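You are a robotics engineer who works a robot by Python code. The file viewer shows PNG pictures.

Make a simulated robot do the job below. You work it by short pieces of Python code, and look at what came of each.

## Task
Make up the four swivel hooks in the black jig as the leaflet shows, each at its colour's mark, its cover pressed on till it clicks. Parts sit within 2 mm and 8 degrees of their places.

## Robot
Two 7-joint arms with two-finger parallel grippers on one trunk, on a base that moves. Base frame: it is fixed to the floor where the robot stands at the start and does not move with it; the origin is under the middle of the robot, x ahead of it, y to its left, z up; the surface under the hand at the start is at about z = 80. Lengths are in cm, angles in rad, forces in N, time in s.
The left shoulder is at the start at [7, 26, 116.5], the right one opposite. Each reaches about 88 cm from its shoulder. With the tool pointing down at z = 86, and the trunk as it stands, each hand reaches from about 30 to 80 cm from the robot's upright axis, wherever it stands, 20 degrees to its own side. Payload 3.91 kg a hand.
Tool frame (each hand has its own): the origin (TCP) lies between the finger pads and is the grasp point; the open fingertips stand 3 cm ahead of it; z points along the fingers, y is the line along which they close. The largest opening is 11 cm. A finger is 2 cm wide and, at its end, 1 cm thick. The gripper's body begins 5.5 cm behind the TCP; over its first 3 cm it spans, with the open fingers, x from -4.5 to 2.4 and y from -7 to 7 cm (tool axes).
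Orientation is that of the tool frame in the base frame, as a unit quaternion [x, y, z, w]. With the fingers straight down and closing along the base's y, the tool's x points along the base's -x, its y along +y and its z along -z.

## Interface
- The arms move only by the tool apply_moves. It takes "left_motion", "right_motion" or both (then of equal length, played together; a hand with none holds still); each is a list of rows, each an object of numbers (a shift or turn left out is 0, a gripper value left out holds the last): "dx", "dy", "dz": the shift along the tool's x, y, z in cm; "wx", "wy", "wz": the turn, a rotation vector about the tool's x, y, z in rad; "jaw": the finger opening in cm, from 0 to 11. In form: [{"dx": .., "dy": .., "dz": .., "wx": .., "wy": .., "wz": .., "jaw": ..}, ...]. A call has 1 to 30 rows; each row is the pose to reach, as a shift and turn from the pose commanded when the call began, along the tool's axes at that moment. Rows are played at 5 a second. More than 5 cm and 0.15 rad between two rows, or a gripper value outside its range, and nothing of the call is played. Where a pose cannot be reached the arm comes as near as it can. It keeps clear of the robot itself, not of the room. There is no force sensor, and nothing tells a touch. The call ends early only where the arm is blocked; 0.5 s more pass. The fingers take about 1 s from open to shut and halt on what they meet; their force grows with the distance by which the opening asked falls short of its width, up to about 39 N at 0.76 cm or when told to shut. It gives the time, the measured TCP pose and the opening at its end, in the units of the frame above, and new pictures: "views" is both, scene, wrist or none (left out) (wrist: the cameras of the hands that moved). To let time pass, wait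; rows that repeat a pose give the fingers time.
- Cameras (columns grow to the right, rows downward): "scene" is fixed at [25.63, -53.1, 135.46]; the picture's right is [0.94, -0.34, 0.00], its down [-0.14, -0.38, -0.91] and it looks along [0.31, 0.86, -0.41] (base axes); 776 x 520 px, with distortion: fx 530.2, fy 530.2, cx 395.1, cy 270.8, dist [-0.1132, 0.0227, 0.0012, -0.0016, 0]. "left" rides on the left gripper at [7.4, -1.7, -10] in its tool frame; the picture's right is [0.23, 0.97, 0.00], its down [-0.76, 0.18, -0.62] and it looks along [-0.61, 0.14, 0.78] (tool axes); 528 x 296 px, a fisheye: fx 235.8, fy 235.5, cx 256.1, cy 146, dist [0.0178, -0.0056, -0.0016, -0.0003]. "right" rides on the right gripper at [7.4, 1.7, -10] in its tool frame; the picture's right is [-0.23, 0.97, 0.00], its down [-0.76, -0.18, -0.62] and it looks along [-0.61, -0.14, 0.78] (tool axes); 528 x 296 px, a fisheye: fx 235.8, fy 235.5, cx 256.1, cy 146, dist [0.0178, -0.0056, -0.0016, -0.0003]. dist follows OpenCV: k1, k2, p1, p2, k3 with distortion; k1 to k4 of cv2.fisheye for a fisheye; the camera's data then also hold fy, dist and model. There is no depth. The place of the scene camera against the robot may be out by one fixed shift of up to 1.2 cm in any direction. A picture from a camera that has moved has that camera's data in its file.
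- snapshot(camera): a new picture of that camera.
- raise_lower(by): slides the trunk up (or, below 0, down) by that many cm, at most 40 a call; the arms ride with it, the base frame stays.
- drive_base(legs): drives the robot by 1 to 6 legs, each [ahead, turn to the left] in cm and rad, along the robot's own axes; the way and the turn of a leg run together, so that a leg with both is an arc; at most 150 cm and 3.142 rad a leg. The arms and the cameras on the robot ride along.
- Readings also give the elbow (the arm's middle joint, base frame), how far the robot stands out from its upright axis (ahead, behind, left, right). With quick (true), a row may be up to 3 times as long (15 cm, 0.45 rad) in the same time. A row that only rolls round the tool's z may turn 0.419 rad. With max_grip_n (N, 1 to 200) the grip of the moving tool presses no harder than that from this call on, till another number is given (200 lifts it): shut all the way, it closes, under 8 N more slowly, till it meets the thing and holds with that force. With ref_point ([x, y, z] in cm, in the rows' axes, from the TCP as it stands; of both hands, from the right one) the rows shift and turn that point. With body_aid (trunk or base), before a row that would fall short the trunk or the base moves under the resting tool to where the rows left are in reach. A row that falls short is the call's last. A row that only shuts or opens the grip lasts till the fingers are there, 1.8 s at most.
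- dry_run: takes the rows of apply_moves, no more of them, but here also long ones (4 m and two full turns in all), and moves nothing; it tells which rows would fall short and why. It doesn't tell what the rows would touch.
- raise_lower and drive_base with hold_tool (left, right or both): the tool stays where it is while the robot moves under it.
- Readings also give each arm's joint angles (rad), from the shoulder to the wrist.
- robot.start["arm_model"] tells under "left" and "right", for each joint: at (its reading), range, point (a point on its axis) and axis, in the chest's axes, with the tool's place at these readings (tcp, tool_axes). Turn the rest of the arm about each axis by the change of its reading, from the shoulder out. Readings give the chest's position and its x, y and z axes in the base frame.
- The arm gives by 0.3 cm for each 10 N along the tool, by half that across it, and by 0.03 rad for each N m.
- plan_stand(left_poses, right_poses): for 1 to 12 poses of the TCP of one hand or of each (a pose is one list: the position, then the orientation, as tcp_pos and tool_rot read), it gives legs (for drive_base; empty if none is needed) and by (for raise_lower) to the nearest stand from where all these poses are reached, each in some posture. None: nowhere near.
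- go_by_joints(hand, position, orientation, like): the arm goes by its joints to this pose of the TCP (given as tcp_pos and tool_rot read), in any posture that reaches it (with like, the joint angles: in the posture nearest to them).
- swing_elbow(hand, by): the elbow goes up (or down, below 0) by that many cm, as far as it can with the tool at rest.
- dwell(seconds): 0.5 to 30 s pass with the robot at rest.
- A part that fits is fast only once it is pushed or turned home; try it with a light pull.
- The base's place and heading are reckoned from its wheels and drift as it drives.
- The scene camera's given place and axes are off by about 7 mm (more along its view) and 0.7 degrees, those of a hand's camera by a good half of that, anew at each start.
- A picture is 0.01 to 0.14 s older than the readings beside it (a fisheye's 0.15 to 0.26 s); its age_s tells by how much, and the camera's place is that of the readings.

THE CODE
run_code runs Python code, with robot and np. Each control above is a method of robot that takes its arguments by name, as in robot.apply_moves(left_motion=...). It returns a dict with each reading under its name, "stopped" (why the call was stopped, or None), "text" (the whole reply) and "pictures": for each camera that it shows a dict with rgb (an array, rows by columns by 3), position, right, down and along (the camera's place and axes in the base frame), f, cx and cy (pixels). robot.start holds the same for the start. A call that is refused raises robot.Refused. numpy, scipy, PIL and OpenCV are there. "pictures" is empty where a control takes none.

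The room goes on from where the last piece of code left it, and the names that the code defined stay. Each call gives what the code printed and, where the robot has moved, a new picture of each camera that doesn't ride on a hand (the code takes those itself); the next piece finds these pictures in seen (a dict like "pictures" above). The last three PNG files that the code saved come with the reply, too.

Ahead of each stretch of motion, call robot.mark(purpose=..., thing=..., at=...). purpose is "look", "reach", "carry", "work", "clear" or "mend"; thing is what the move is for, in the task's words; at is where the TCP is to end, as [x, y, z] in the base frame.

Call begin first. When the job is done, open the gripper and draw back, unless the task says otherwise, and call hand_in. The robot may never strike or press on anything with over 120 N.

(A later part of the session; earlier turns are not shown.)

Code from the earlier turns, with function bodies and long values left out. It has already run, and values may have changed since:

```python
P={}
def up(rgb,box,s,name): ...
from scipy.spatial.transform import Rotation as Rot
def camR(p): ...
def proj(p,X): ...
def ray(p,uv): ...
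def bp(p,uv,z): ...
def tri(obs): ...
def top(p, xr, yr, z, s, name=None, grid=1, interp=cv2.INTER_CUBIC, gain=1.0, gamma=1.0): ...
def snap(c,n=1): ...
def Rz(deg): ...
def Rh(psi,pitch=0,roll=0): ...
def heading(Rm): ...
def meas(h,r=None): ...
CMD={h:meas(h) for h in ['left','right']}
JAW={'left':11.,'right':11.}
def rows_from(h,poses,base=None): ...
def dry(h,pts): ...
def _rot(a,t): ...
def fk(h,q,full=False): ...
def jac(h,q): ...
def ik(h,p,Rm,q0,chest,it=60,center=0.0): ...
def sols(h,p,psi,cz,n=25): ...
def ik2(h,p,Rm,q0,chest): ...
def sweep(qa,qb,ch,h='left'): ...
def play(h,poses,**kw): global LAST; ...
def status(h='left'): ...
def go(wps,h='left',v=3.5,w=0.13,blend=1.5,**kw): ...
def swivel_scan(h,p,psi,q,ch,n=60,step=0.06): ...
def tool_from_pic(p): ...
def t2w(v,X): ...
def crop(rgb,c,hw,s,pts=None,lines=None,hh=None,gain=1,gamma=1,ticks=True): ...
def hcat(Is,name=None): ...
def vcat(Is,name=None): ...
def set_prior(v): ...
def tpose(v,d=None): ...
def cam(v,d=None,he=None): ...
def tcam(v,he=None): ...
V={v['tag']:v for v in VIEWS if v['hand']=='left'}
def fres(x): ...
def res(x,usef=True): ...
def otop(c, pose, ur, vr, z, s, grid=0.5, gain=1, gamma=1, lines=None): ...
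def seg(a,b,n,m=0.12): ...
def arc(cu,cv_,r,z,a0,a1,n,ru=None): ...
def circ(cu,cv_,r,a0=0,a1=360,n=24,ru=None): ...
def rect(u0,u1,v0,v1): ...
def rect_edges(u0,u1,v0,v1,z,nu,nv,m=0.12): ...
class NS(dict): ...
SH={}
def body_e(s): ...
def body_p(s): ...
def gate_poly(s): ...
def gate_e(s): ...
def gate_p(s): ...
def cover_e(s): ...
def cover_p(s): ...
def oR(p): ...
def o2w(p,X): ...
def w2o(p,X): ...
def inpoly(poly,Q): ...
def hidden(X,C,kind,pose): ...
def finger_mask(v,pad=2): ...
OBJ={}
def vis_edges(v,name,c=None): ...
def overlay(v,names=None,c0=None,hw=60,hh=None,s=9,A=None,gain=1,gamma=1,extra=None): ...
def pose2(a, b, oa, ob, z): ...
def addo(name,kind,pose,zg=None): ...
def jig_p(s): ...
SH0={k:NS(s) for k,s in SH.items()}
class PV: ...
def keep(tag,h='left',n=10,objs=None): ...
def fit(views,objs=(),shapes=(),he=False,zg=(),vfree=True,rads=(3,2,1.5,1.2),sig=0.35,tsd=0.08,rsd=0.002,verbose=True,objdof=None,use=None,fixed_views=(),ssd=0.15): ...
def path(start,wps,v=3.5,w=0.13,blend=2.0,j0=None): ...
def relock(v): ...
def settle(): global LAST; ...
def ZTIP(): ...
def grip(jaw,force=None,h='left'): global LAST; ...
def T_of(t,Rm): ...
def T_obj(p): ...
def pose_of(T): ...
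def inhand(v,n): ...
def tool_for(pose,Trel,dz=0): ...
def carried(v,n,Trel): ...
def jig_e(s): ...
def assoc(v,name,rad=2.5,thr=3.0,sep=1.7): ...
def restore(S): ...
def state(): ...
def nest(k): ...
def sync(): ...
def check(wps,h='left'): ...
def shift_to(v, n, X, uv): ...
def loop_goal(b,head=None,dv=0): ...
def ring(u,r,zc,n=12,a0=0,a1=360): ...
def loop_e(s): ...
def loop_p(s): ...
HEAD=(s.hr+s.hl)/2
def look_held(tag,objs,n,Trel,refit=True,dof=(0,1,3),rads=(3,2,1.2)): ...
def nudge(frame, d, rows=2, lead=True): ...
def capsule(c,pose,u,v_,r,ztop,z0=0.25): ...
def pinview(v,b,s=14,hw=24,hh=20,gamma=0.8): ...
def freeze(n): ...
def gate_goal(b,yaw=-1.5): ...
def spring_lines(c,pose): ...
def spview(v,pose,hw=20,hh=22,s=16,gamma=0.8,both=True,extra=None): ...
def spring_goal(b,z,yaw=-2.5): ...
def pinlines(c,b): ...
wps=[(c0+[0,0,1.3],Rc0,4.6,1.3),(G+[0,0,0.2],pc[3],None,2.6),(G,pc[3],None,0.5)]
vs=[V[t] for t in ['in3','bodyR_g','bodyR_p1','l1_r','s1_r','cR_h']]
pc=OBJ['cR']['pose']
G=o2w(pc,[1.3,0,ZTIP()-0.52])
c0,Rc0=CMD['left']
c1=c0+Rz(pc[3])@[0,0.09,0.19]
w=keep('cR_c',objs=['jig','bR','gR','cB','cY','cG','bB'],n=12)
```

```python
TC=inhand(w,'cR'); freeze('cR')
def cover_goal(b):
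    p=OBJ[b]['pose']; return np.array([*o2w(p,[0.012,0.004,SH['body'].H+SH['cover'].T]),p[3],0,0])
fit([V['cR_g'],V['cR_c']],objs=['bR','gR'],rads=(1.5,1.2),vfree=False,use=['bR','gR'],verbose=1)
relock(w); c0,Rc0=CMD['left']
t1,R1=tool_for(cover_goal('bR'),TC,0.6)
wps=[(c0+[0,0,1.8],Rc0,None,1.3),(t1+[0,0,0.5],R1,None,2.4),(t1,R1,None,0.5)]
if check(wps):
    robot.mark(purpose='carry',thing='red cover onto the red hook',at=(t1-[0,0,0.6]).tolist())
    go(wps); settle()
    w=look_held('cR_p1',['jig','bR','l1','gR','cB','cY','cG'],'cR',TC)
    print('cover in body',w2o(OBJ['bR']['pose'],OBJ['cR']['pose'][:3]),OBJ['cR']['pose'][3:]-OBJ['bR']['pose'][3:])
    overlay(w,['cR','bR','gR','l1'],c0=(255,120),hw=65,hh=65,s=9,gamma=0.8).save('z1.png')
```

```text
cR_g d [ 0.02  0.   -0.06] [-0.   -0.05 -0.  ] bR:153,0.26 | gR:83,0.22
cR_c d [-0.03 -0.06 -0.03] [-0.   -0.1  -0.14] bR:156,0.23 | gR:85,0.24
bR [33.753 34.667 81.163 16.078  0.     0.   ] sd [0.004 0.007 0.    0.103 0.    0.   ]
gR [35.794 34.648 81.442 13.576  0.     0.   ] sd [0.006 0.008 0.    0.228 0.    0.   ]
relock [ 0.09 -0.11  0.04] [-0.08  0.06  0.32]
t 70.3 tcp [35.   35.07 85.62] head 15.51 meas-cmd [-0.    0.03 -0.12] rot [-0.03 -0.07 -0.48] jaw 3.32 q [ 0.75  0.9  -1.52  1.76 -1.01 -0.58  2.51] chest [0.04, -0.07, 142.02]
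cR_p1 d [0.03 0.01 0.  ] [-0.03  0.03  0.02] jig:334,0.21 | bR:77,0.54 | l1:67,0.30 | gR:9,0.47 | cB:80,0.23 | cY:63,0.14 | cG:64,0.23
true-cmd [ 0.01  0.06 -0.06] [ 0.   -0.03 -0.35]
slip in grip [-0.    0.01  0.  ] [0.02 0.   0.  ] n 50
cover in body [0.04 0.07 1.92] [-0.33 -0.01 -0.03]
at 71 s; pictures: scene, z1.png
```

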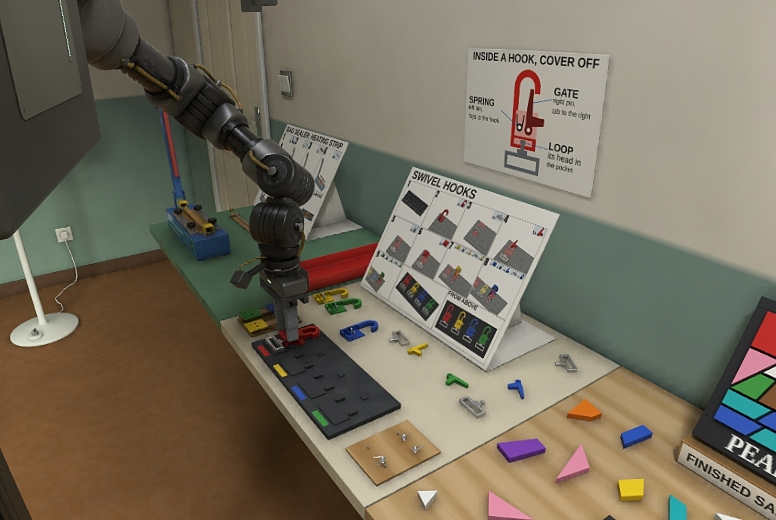

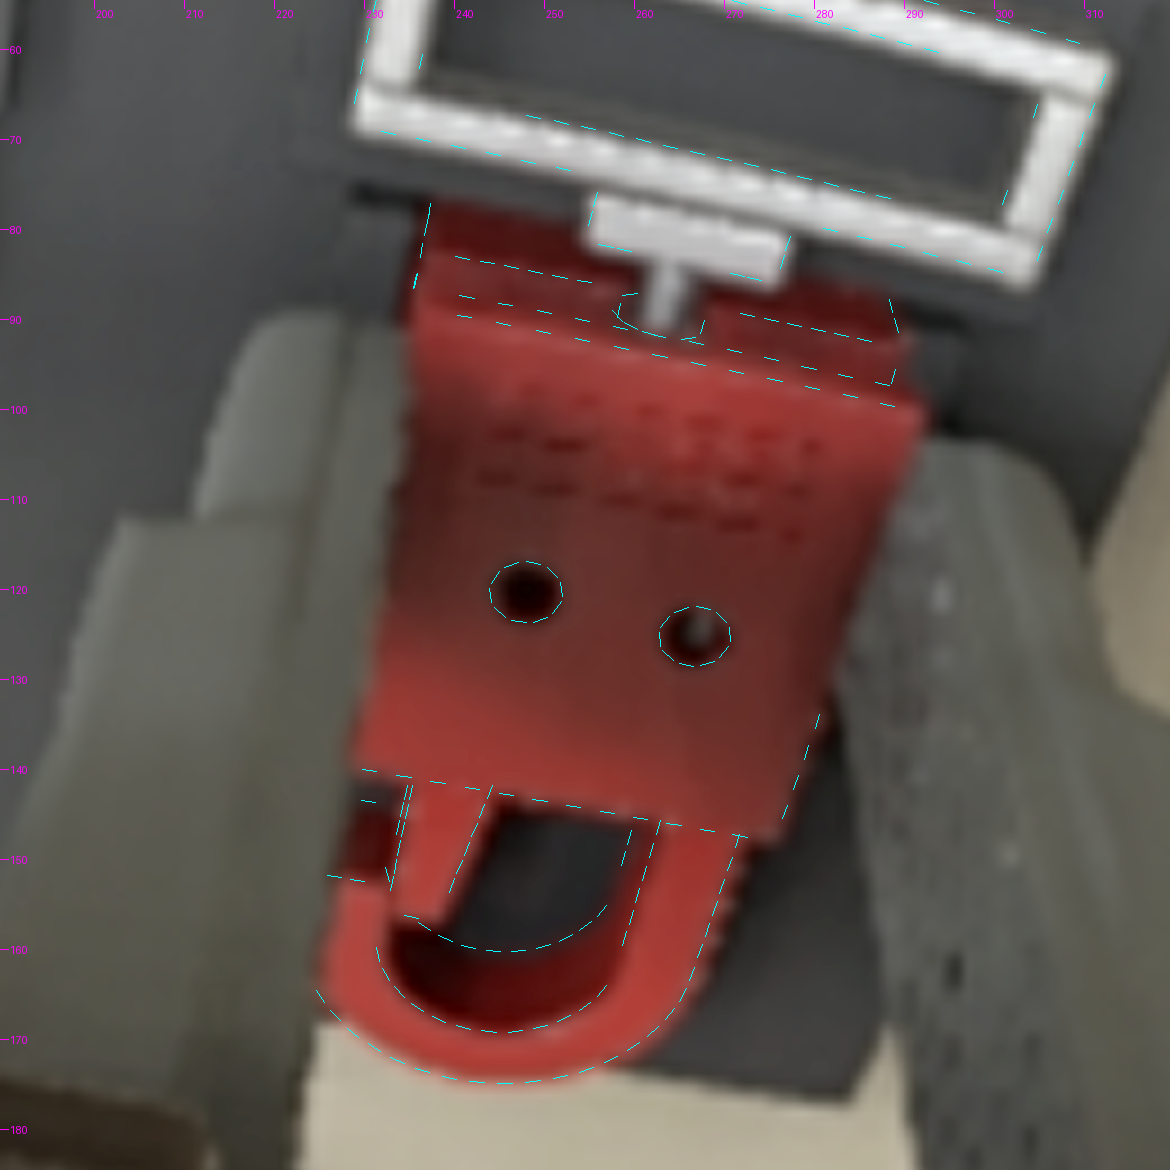

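```python
nudge(OBJ['bR']['pose'],[-0.025,-0.05,-0.58],rows=3); settle()
w=look_held('cR_p2',['jig','bR','l1','gR','cB','cY','cG'],'cR',TC)
print('cover in body',w2o(OBJ['bR']['pose'],OBJ['cR']['pose'][:3]),OBJ['cR']['pose'][3:]-OBJ['bR']['pose'][3:])
overlay(w,['cR','bR','gR','l1'],c0=(255,120),hw=65,hh=65,s=9,gamma=0.8).save('z1.png')
```

```text
t 71.6 tcp [34.97 35.14 85.27] head 15.98 meas-cmd [-0.02  0.15  0.11] rot [ 0.09 -0.05 -0.01] jaw 3.32 q [ 0.74  0.9  -1.52  1.75 -1.   -0.58  2.51] chest [0.03, -0.09, 142.02]
cR_p2 d [-0.   -0.05  0.01] [-0.05 -0.02 -0.01] jig:320,0.19 | bR:75,0.67 | l1:66,0.33 | gR:10,0.43 | cB:83,0.29 | cY:66,0.12 | cG:68,0.24
true-cmd [0.02 0.05 0.15] [ 0.02 -0.01  0.15]
slip in grip [ 0.    0.02 -0.  ] [-0.12  0.    0.  ] n 58
cover in body [0.02 0.02 1.55] [ 0.02  0.02 -0.02]
at 72 s; pictures: scene, z1.png
```

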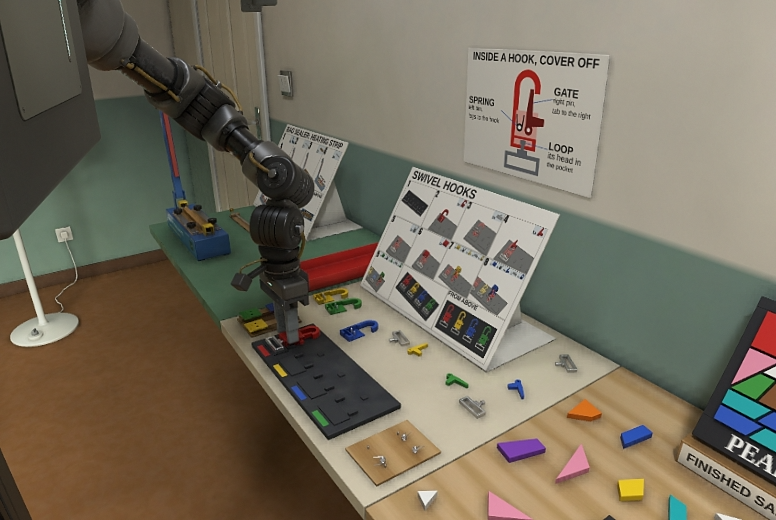

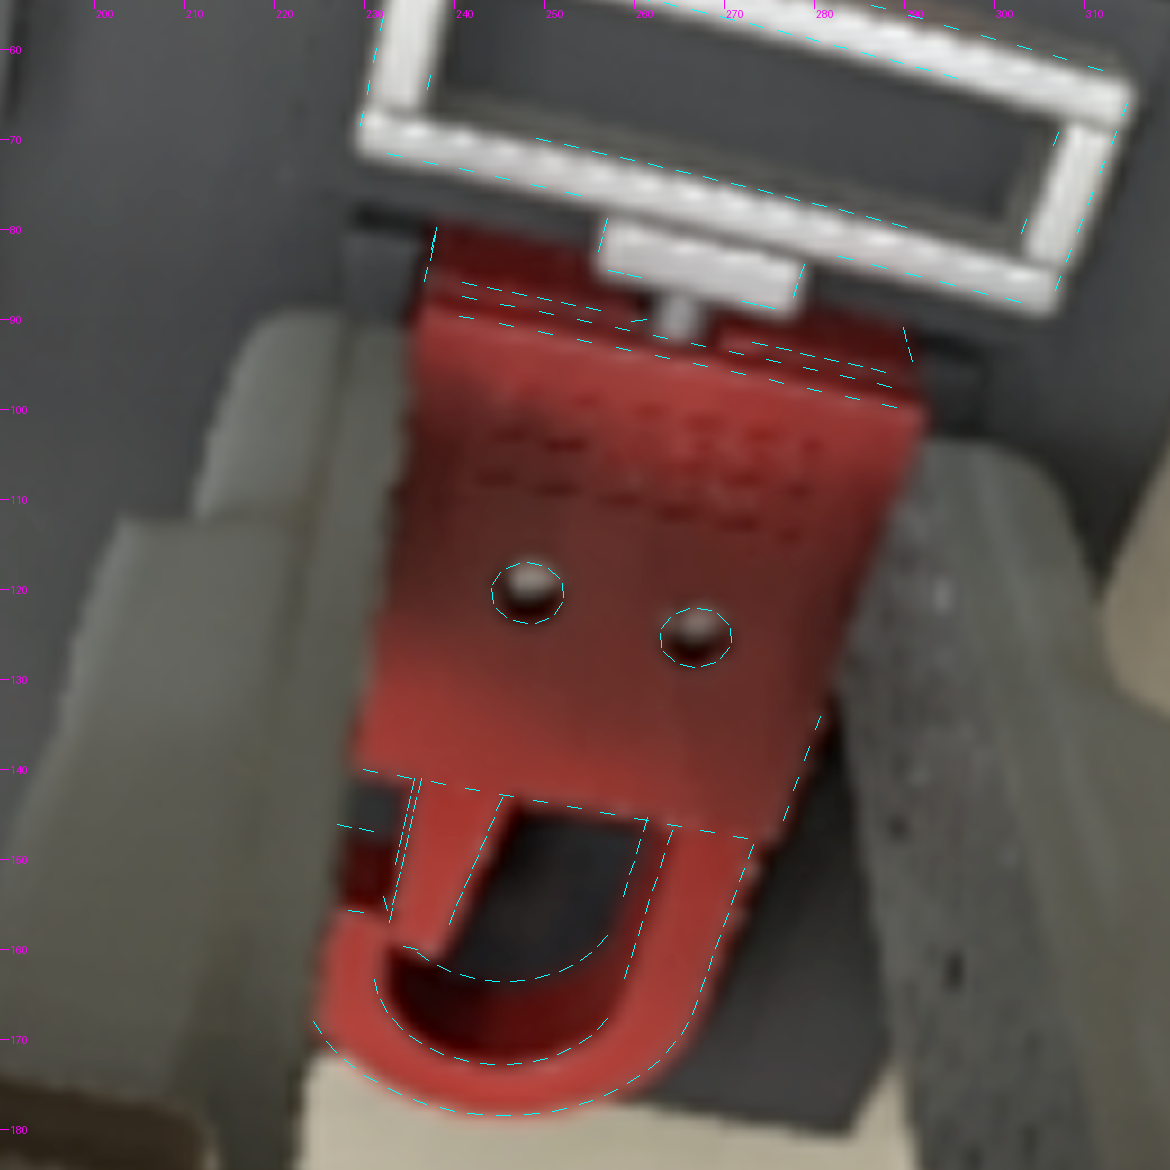

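```python
c0,Rc0=CMD['left']; Cseat=(c0.copy(),Rc0.copy())
robot.mark(purpose='work',thing='press the red cover till it clicks',at=c0.tolist())
play('left',[(c0+[0,0,-d],Rc0,None) for d in [0.15,0.35,0.55,0.75]],max_grip_n=39); status(); settle()
w=look_held('cR_p3',['jig','bR','l1','gR','cB','cY','cG'],'cR',TC,dof=(0,1,2,3))
print(w['jaw'],'cover in body',w2o(OBJ['bR']['pose'],OBJ['cR']['pose'][:3]),OBJ['cR']['pose'][3:]-OBJ['bR']['pose'][3:])
overlay(w,['cR','bR','gR','l1'],c0=(255,120),hw=65,hh=65,s=9,gamma=0.8).save('z1.png')
```

```text
t 73.0 tcp [34.94 34.97 85.16] head 16.10 meas-cmd [-0.05 -0.02  0.75] rot [ 0.22 -0.15  0.11] jaw 3.26 q [ 0.74  0.9  -1.52  1.74 -1.   -0.58  2.5 ] chest [-0.35, -0.12, 141.96]
cR_p3 d [0.06 0.08 0.02] [-0.04 -0.04 -0.  ] jig:320,0.20 | bR:62,0.41 | l1:65,0.39 | gR:11,0.38 | cB:84,0.22 | cY:65,0.09 | cG:67,0.25
true-cmd [-0.02  0.01  0.76] [ 0.23 -0.21  0.19]
slip in grip [-0.05 -0.04  0.09] [0.26 0.   0.  ] n 52
3.26 cover in body [-0.06 -0.07  1.5 ] [ 0.45  0.16 -0.27]
at 74 s; pictures: scene, z1.png
```

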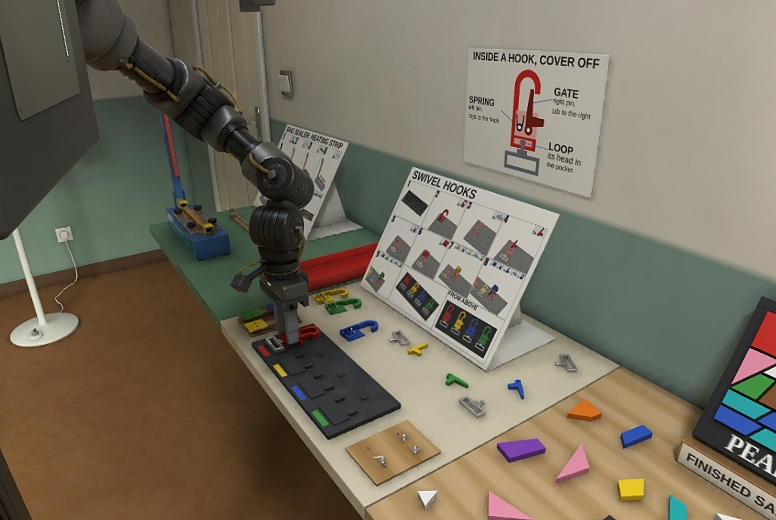

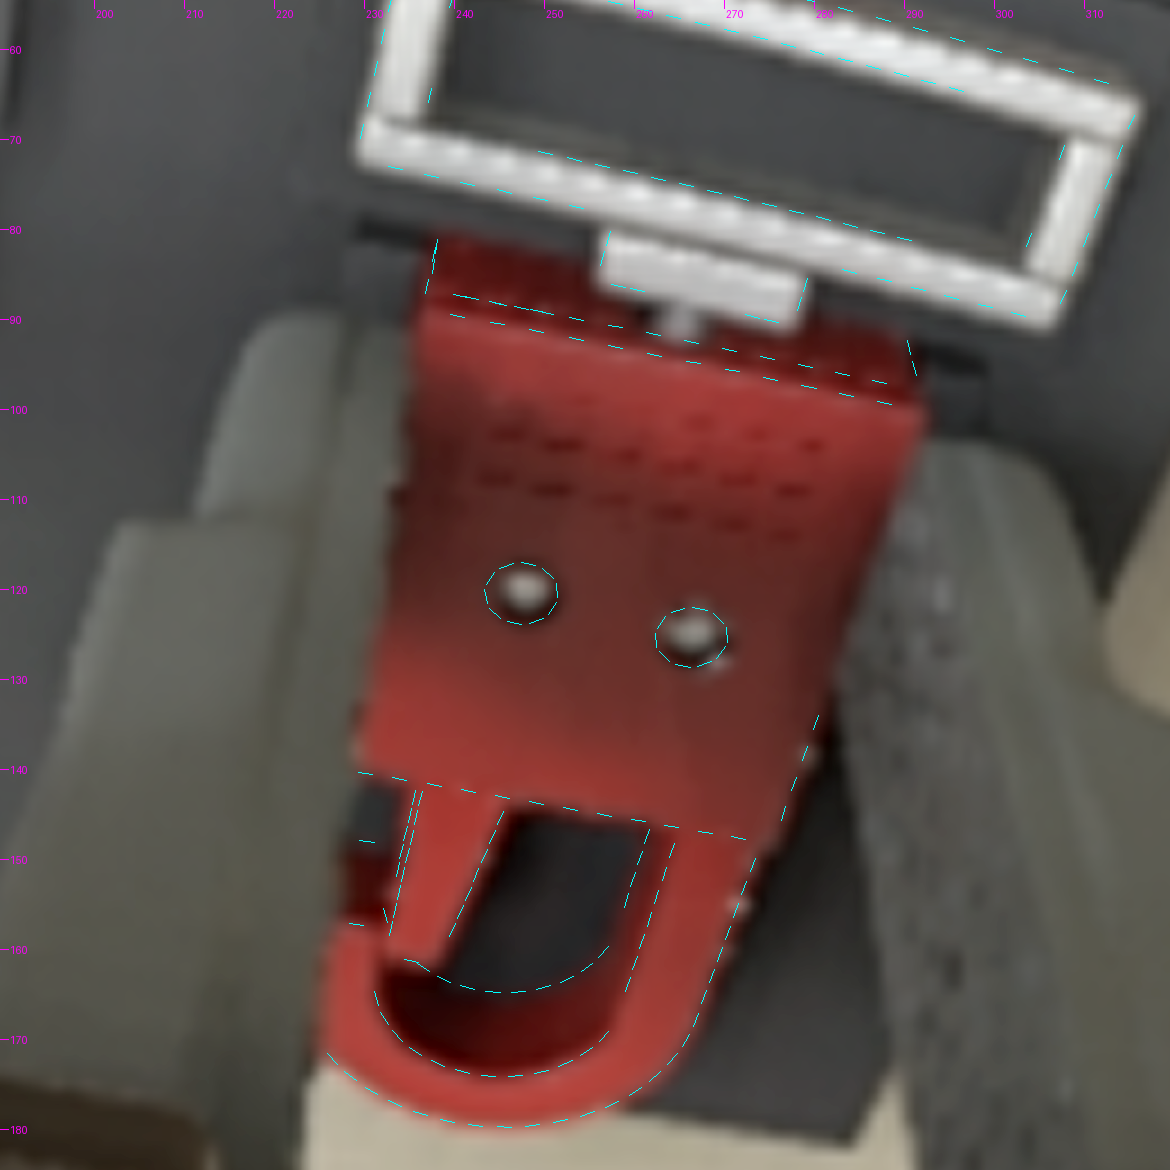

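```python
robot.mark(purpose='work',thing='light pull on the red cover',at=(Cseat[0]+[0,0,0.35]).tolist())
c0,Rc0=Cseat
play('left',[(c0+[0,0,d],Rc0,None) for d in [-0.3,0.05,0.25,0.35]]); status(); settle()
wp=V['cR_p3']
w=look_held('cR_p4',['jig','cB','cY','cG'],'cR',TC,dof=(0,1,3))
print(w['jaw'],'cover in nest-body',w2o(OBJ['bR']['pose'],OBJ['cR']['pose'][:3]))
hcat([crop(x['rgb'],(258,122),42,9,hh=65,gamma=0.8) for x in [wp,w]],'z1.png')
```

```text
t 74.6 tcp [35.   34.98 85.45] head 16.10 meas-cmd [ 0.01 -0.01 -0.06] rot [ 0.31 -0.02  0.11] jaw 3.26 q [ 0.74  0.9  -1.51  1.75 -1.02 -0.58  2.52] chest [0.0, 0.02, 141.87]
cR_p4 d [-0.    0.01 -0.03] [-0.08  0.02  0.03] jig:336,0.18 | cB:81,0.23 | cY:68,0.09 | cG:68,0.18
true-cmd [ 0.02  0.   -0.02] [ 0.2  -0.01  0.11]
slip in grip [ 0.01 -0.03  0.  ] [0.57 0.   0.  ] n 46
3.26 cover in nest-body [ 0.02 -0.07  1.73]
at 75 s; pictures: scene, z1.png
```

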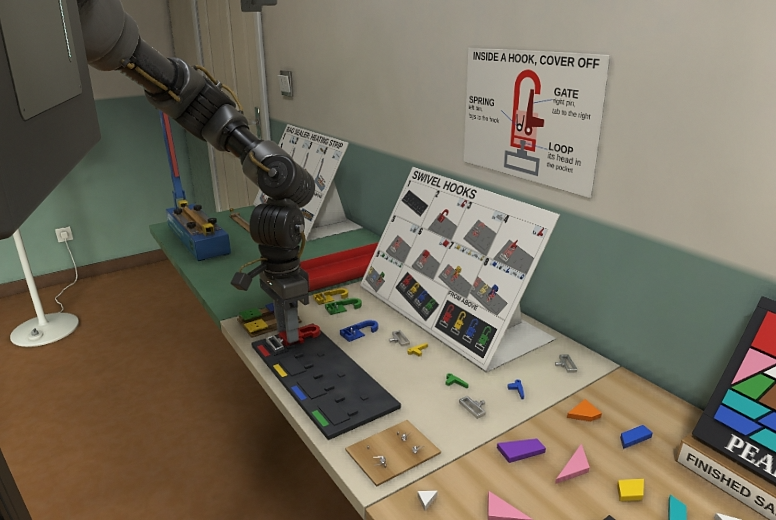

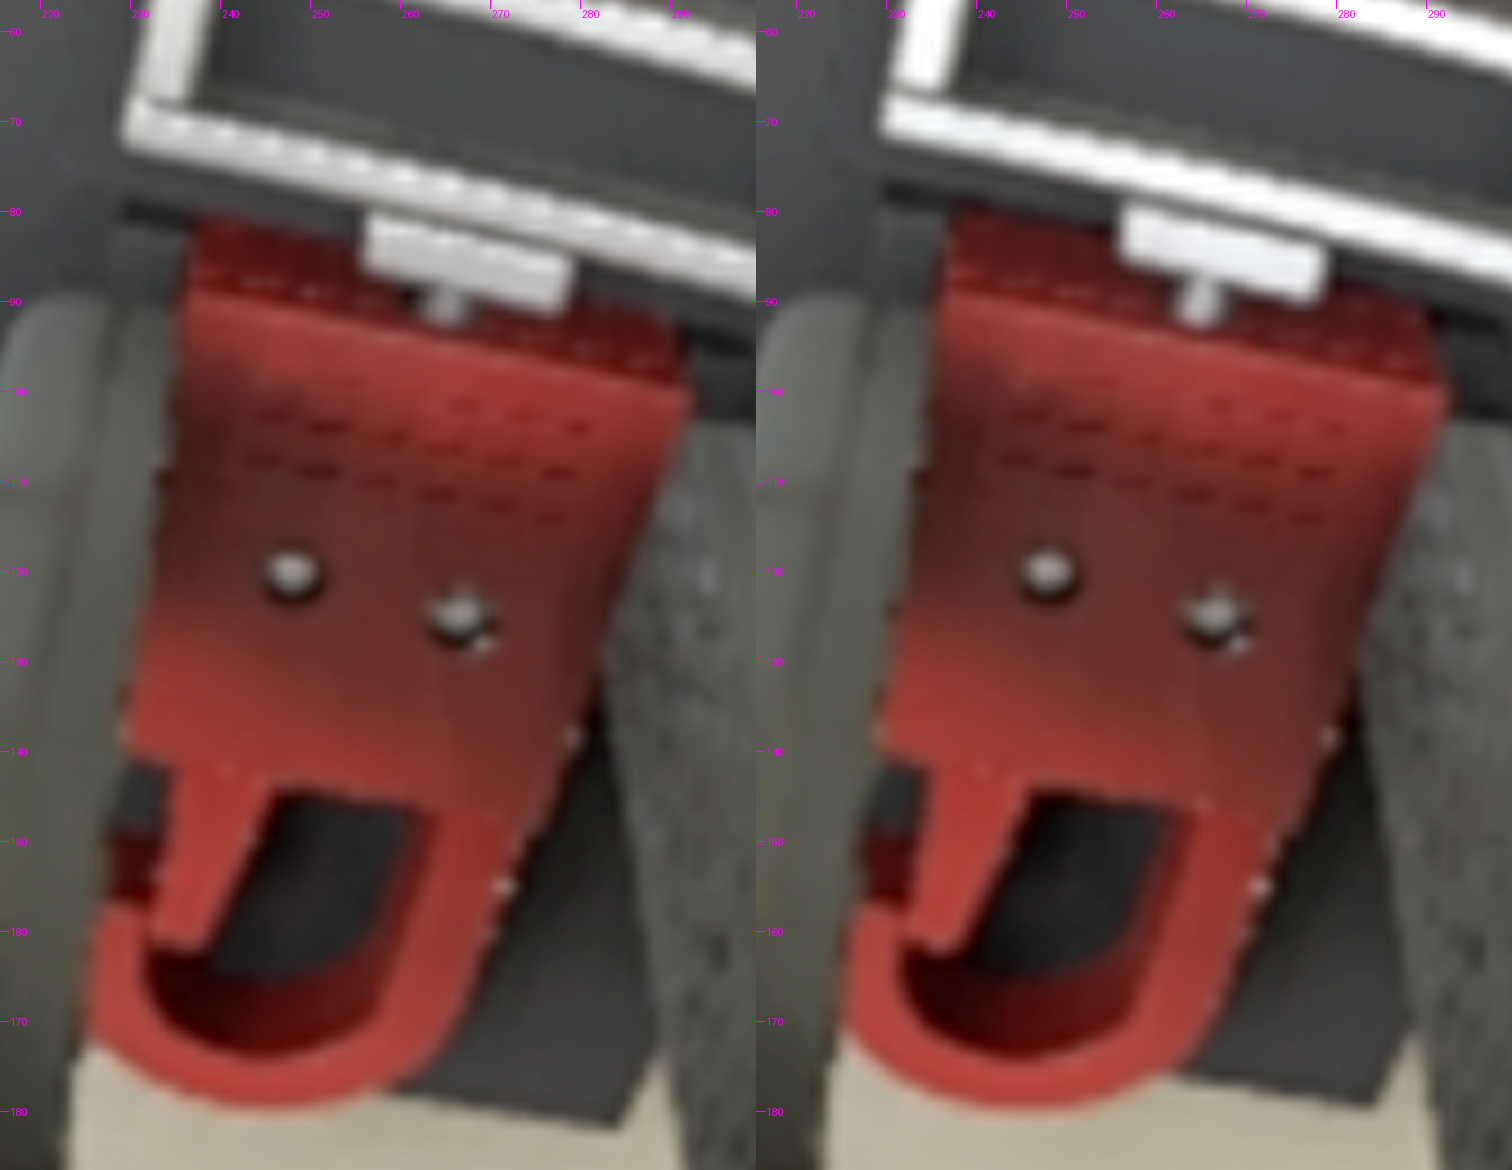

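```python
robot.mark(purpose='clear',thing='red hook',at=Cseat[0].tolist())
play('left',[(c0+[0,0,0.15],Rc0,None),(c0+[0,0,0.0],Rc0,None),(c0+[0,0,0.0],Rc0,None),(c0,Rc0,5.0),(c0,Rc0,5.0)]); status(); settle()
freeze('bR'); freeze('l1'); freeze('gR'); freeze('cR'); OBJ['cR']['pose']=cover_goal('bR')
w=keep('R_done',objs=['jig','bR','l1','gR','cR','cB','cY','cG'],n=12)
fit([w],rads=(3,2,1.2),tsd=0.12,use=['jig','cB','cY','cG'])
fit([w],objs=['bR','l1','gR','cR'],objdof={'l1':[0,1,3],'cR':[0,1,2,3]},rads=(2,1.5,1.2),vfree=False,use=['bR','l1','gR','cR'])
def report(k,b,l=None,g=None,c=None):
    pb=OBJ[b]['pose']; print('body in nest',w2o(nest(k),pb[:3]),round(pb[3]-nest(k)[3],1))
    if l: print('loop head',w2o(pb,o2w(OBJ[l]['pose'],[HEAD,0,0])),round(OBJ[l]['pose'][3]-pb[3],1))
    if g: print('gate',w2o(pb,OBJ[g]['pose'][:3]),round(OBJ[g]['pose'][3]-pb[3],1))
    if c: print('cover',w2o(pb,OBJ[c]['pose'][:3]),round(OBJ[c]['pose'][3]-pb[3],1))
report(0,'bR','l1','gR','cR')
overlay(w,['cR','bR','gR','l1'],c0=(260,115),hw=70,hh=72,s=8,gamma=0.8).save('z1.png')
```

```text
t 76.5 tcp [34.96 34.92 85.1 ] head 15.98 meas-cmd [-0.03 -0.07 -0.06] rot [ 0.09 -0.05 -0.01] jaw 4.97 q [ 0.74  0.9  -1.51  1.74 -1.   -0.58  2.51] chest [0.01, -0.02, 141.88]
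R_done d [0.08 0.04 0.01] [-0.08 -0.02  0.04] jig:333,0.21 | cB:80,0.27 | cY:66,0.08 | cG:68,0.16
R_done d [0.08 0.04 0.01] [-0.08 -0.02  0.04] bR:84,0.33 | l1:77,0.59 | gR:21,0.35 | cR:85,0.35
bR [33.789 34.666 81.163 16.059  0.     0.   ] sd [0.012 0.025 0.    0.276 0.    0.   ]
l1 [32.322 34.325 81.421 14.751  0.     0.   ] sd [0.007 0.01  0.    0.328 0.    0.   ]
gR [35.831 34.613 81.442 13.754  0.     0.   ] sd [0.023 0.041 0.    0.795 0.    0.   ]
cR [33.743 34.641 82.67  15.675  0.     0.   ] sd [0.029 0.018 0.046 0.373 0.    0.   ]
body in nest [ 0.05 -0.03  0.  ] 0.8
loop head [0.66 0.03 0.26] -1.3
gate [ 1.95 -0.62  0.28] -2.3
cover [-0.05 -0.01  1.51] -0.4
at 77 s; pictures: scene, z1.png
```

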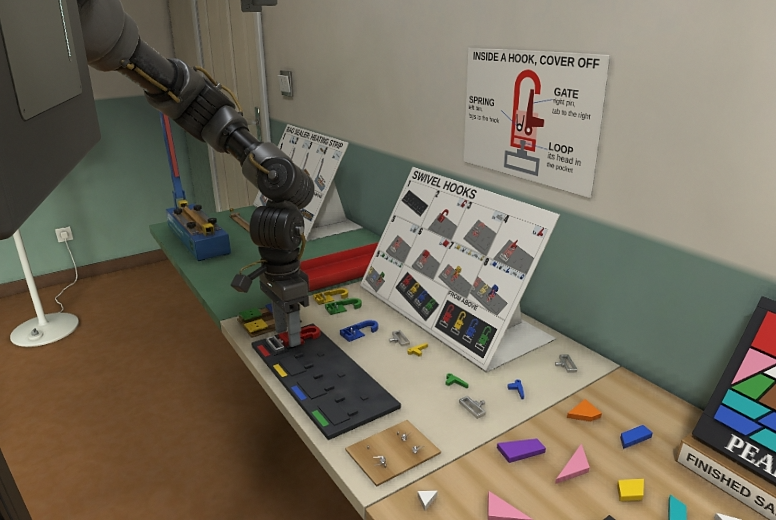

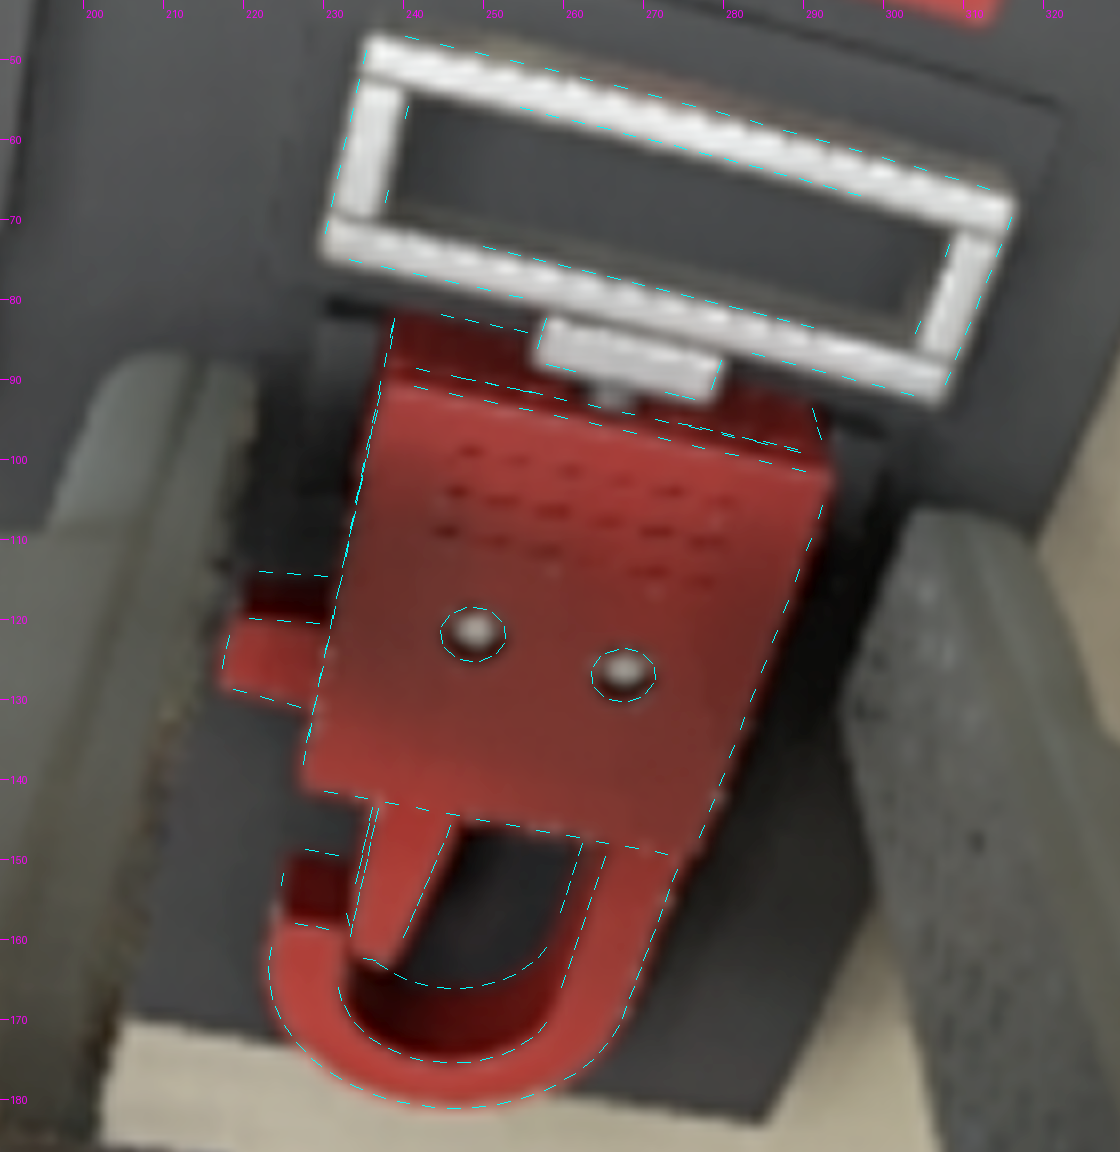

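```python
LIVE=['jig','brd','bR','l1','gR','cR','bY','bG','bB','gY','gG','cY','cB','cG','l2','l3']
WEAK={'l1','l2','l3','l4'}
def near(n,r=32):
    return OBJ[n]['kind']=='jig' or np.hypot(*(OBJ[n]['pose'][:2]-CMD['left'][0][:2]))<r
def look(tag,target=None,dof=(0,1,3),n=10,rads=(3,2,1.2),trads=(3,2,1.5,1.2)):
    objs=[x for x in LIVE if near(x) and x!=target and x not in WEAK]
    w=keep(tag,objs=objs,n=n); w['occ']=[x for x in LIVE if near(x) and x not in objs]
    fit([w],rads=rads,tsd=0.12)
    print('true-cmd',tpose(w)[0]-CMD['left'][0],np.degrees(Rot.from_matrix(tpose(w)[1]@CMD['left'][1].T).as_rotvec()),'jaw',w['jaw'])
    if target:
        freeze(target); w['occ']=[x for x in LIVE if near(x) and x not in objs and x!=target]
        p0=OBJ[target]['pose'].copy(); w['objs'].append(target)
        fit([w],objs=[target],objdof={target:list(dof)},rads=trads,vfree=False,use=[target],verbose=0)
        a=assoc(w,target,1.0); nv=len(vis_edges(w,target)[0])
        print(target,OBJ[target]['pose'],'moved',w2o(p0,OBJ[target]['pose'][:3]),round(OBJ[target]['pose'][3]-p0[3],2),'edges',0 if a is None else len(a),'/',nv)
    return w
def held(tag,n,Trel,refit=True,dof=(0,1,3),skip=()):
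    objs=[x for x in LIVE if near(x) and x!=n and x not in WEAK and x not in skip]
    freeze(n); w=keep(tag,objs=objs); w['occ']=[x for x in LIVE if near(x) and x not in objs]; carried(w,n,Trel)
    fit([w],rads=(3,2,1.2),tsd=0.12); carried(w,n,Trel)
    print('true-cmd',tpose(w)[0]-CMD['left'][0],np.degrees(Rot.from_matrix(tpose(w)[1]@CMD['left'][1].T).as_rotvec()),'jaw',w['jaw'])
    if refit:
        p0=OBJ[n]['pose'].copy(); w['objs'].append(n)
        fit([w],objs=[n],objdof={n:list(dof)},rads=(2,1.5,1.2),vfree=False,use=[n],verbose=0)
        a=assoc(w,n,1.0); print('slip in grip',w2o(p0,OBJ[n]['pose'][:3]),OBJ[n]['pose'][3:]-p0[3:],'edges',len(a),'/',len(vis_edges(w,n)[0]))
        w['objs'].remove(n)
    return w
def travel(G,hd,jaw,purpose,thing,up=2.8,over=1.5,first=None,v=3.8,end=None):
    c0,Rc0=CMD['left']; wps=[]
    if first: wps.append((c0+[0,0,first],Rc0,None,0.9))
    wps+=[(c0+[0,0,up],Rc0,None,1.8),(np.array(G)+[0,0,over],hd,jaw,v),(G,hd,None,max(0.6,over*0.9))]
    if not check(wps): return False
    robot.mark(purpose=purpose,thing=thing,at=list(map(float,G if end is None else end)))
    ok=go(wps); settle(); return ok
def show(w,names,c0=(258,120),hw=70,hh=65,s=8,name='z1.png',gamma=0.8): overlay(w,names,c0=c0,hw=hw,hh=hh,s=s,gamma=gamma).save(name)
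relock(w); p=OBJ['bY']['pose']
if travel(o2w(p,[0.65,0,ZTIP()+2.2]),p[3],4.3,'reach','yellow hook body',up=2.2,over=1.4):
    w=look('bY_h','bY'); show(w,['bY','bG'],c0=(240,120),hw=90)
```

```text
relock [ 0.   -0.05 -0.04] [-0.02 -0.04  0.1 ]
t 79.3 tcp [44.27 51.66 85.36] head 10.44 meas-cmd [0.11 0.   0.02] rot [-0.02  0.23  0.07] jaw 4.29 q [ 0.88  0.95 -1.54  1.16 -0.92 -0.15  1.92] chest [-0.02, -0.01, 141.91]
bY_h d [-0.04  0.05  0.09] [-0.    0.03 -0.03] jig:15,0.47 | bG:66,0.14 | bB:172,0.15 | gY:29,0.25
true-cmd [0.04 0.06 0.11] [0.09 0.31 0.1 ] jaw 4.29
bY [43.51 51.57 80.25 10.12  0.    0.  ] moved [-0.01  0.03  0.  ] -0.25 edges 175 / 189
at 80 s; pictures: scene, z1.png
```

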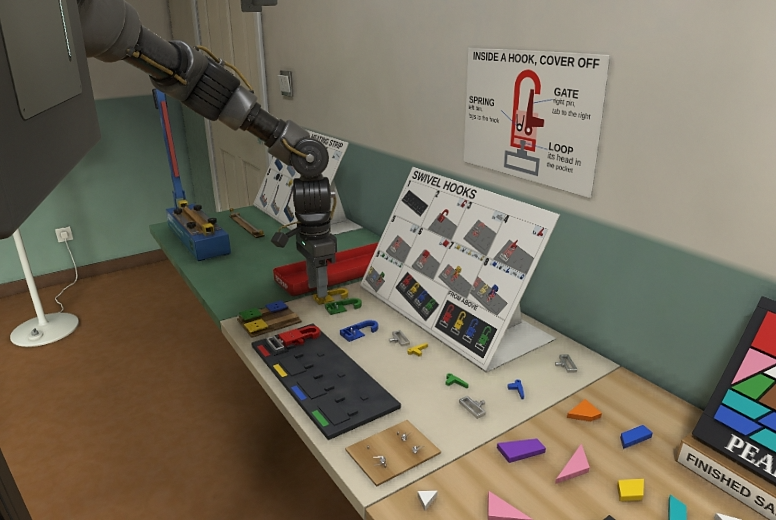

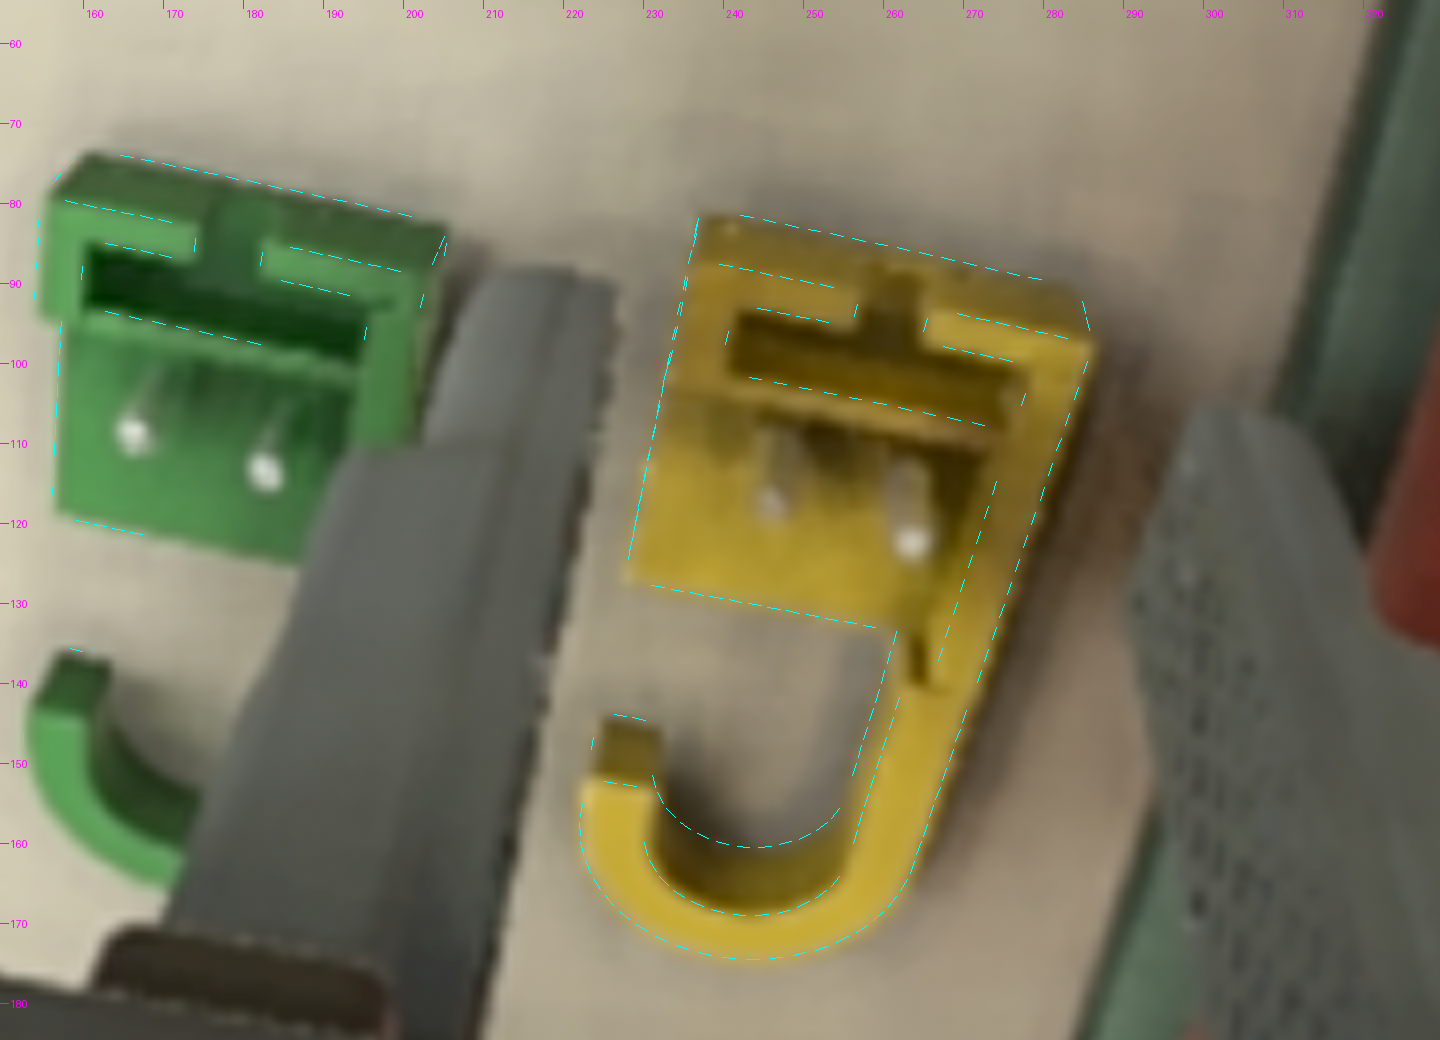

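```python
def pick(w,n,local,hd,force,tag,pre=None,vz=0.75):
    relock(w); p=OBJ[n]['pose']; G=o2w(p,[local[0],local[1],local[2]+ZTIP()]); c0=CMD['left'][0]
    robot.mark(purpose='reach',thing=tag[1],at=G.tolist())
    dz=c0[2]-G[2]
    ps=path(CMD['left'],[(G+[0,0,dz*0.65],hd,None,vz*0.8),(G,hd,None,vz)],blend=1.2,j0=JAW['left'])
    ps.append((ps[-1][0],ps[-1][1],0.0))
    play('left',ps,max_grip_n=force); status(); settle()
    w=look(tag[0],n,trads=(2.5,1.5,1.2)); print('tcp in part',w2o(OBJ[n]['pose'],tpose(w)[0]),'heading diff',round(heading(tpose(w)[1])-OBJ[n]['pose'][3],2))
    return w,inhand(w,n)
w,TR=pick(w,'bY',[0.65,0,0.53],OBJ['bY']['pose'][3],16,('bY_c','yellow hook body'))
show(w,['bY','bG'],c0=(250,135),hw=70,hh=60)
```

```text
relock [0.04 0.06 0.11] [0.09 0.31 0.1 ]
t 82.0 tcp [44.35 51.62 83.65] head 9.98 meas-cmd [ 0.2  -0.06 -0.02] rot [-0.09 -0.24 -0.14] jaw 3.35 q [ 0.85  0.92 -1.54  1.11 -0.88 -0.13  1.88] chest [0.02, -0.01, 141.91]
bY_c d [-0.04 -0.03  0.07] [-0.    0.04 -0.  ] jig:13,0.27 | bR:5,0.90 | bG:73,0.16 | bB:167,0.15 | gY:17,0.16
true-cmd [ 0.04 -0.08  0.02] [-0.17 -0.18 -0.17] jaw 3.37
bY [43.56 51.46 80.25 10.75  0.    0.  ] moved [ 0.03 -0.11  0.  ] 0.62 edges 125 / 134
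tcp in part [0.64 0.02 3.44] heading diff -0.79
at 83 s; pictures: scene, z1.png
```

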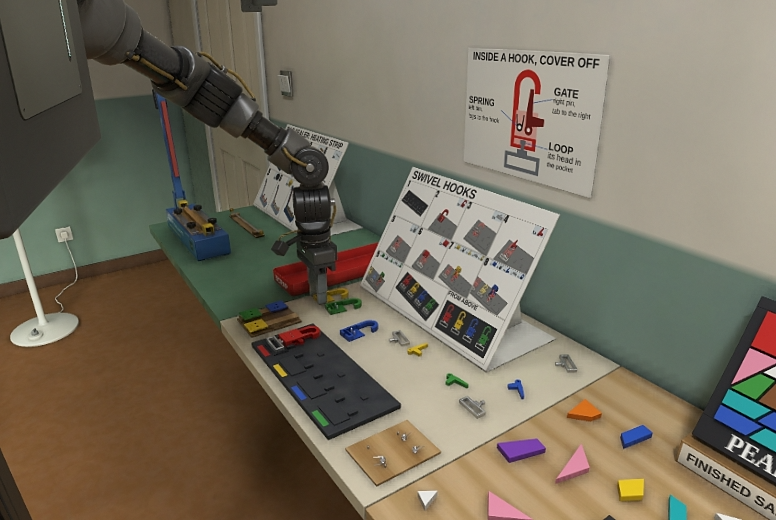

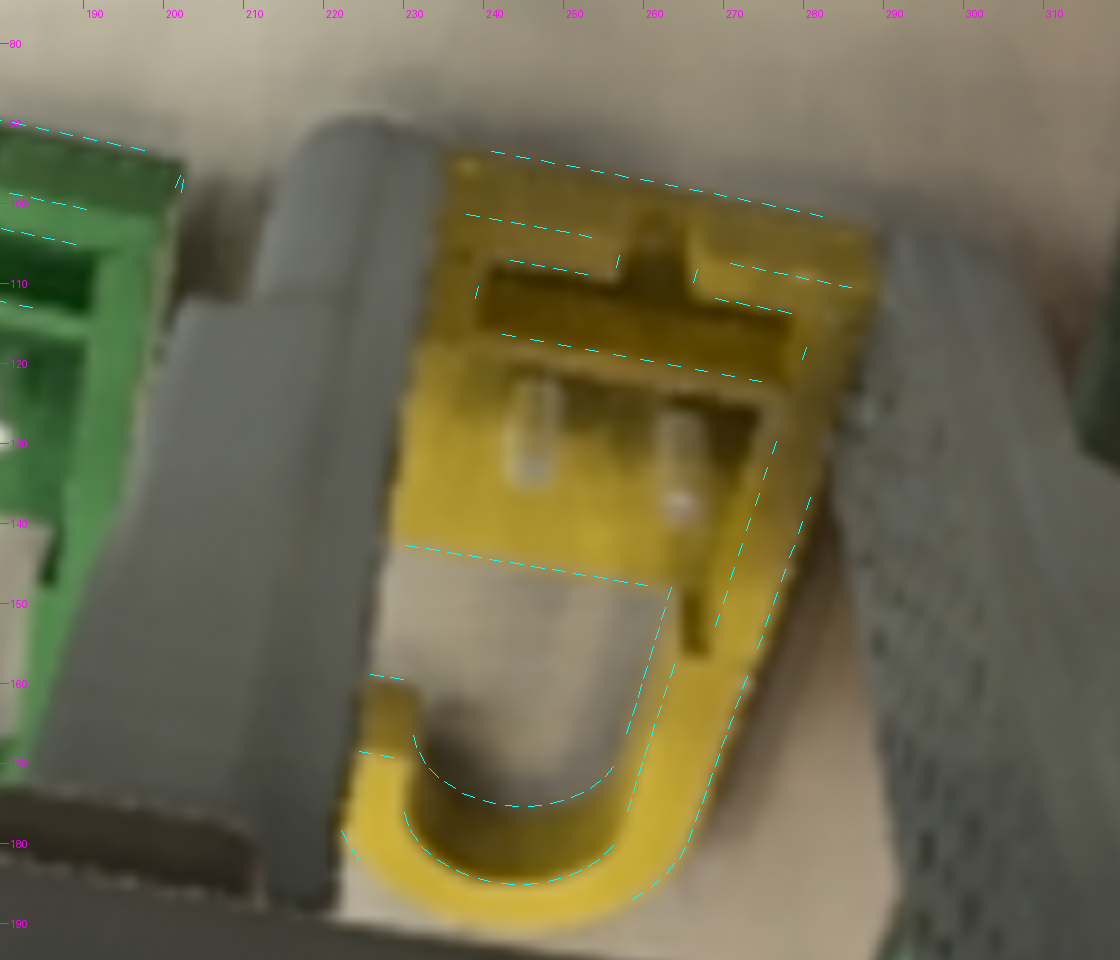

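```python
def carry(w,goal,Trel,hover,thing,up=3.5,over=1.8):
    relock(w); t1,R1=tool_for(goal,Trel,hover)
    return travel(t1,R1,None,'carry',thing,up=up,over=over,end=t1-[0,0,hover])
def rel(n,frame): 
    d=w2o(frame,OBJ[n]['pose'][:3]); a=(OBJ[n]['pose'][3]-frame[3]+180)%360-180; print(n,'offset from goal',d,'yaw %.2f'%a,'tilt',OBJ[n]['pose'][4:]); return d,a
if carry(w,nest(1),TR,0.9,'yellow hook body',up=3.6,over=1.9):
    w=held('bY_p1','bY',TR); d,a=rel('bY',nest(1)); show(w,['bY','jig','bR'],c0=(270,120),hw=100,hh=75,s=7)
```

```text
relock [ 0.04 -0.08  0.02] [-0.17 -0.18 -0.17]
t 85.4 tcp [36.16 27.74 85.48] head 14.14 meas-cmd [-0.19  0.2  -0.02] rot [-0.04 -0.07 -0.36] jaw 3.37 q [ 0.78  0.73 -1.53  1.75 -1.12 -0.64  2.67] chest [0.01, -0.01, 141.94]
bY_p1 d [0.1  0.02 0.03] [-0.07  0.    0.05] jig:472,0.19 | brd:44,0.07 | bR:17,0.95 | cR:58,0.34 | cY:68,0.09 | cB:59,0.13 | cG:67,0.13
true-cmd [-0.06  0.18 -0.  ] [-0.06 -0.06 -0.3 ] jaw 3.37
slip in grip [0.01 0.02 0.  ] [-0.29  0.    0.  ] edges 127 / 133
bY offset from goal [0.   0.21 0.9 ] yaw -0.58 tilt [-0.07 -0.04]
at 86 s; pictures: scene, z1.png
```

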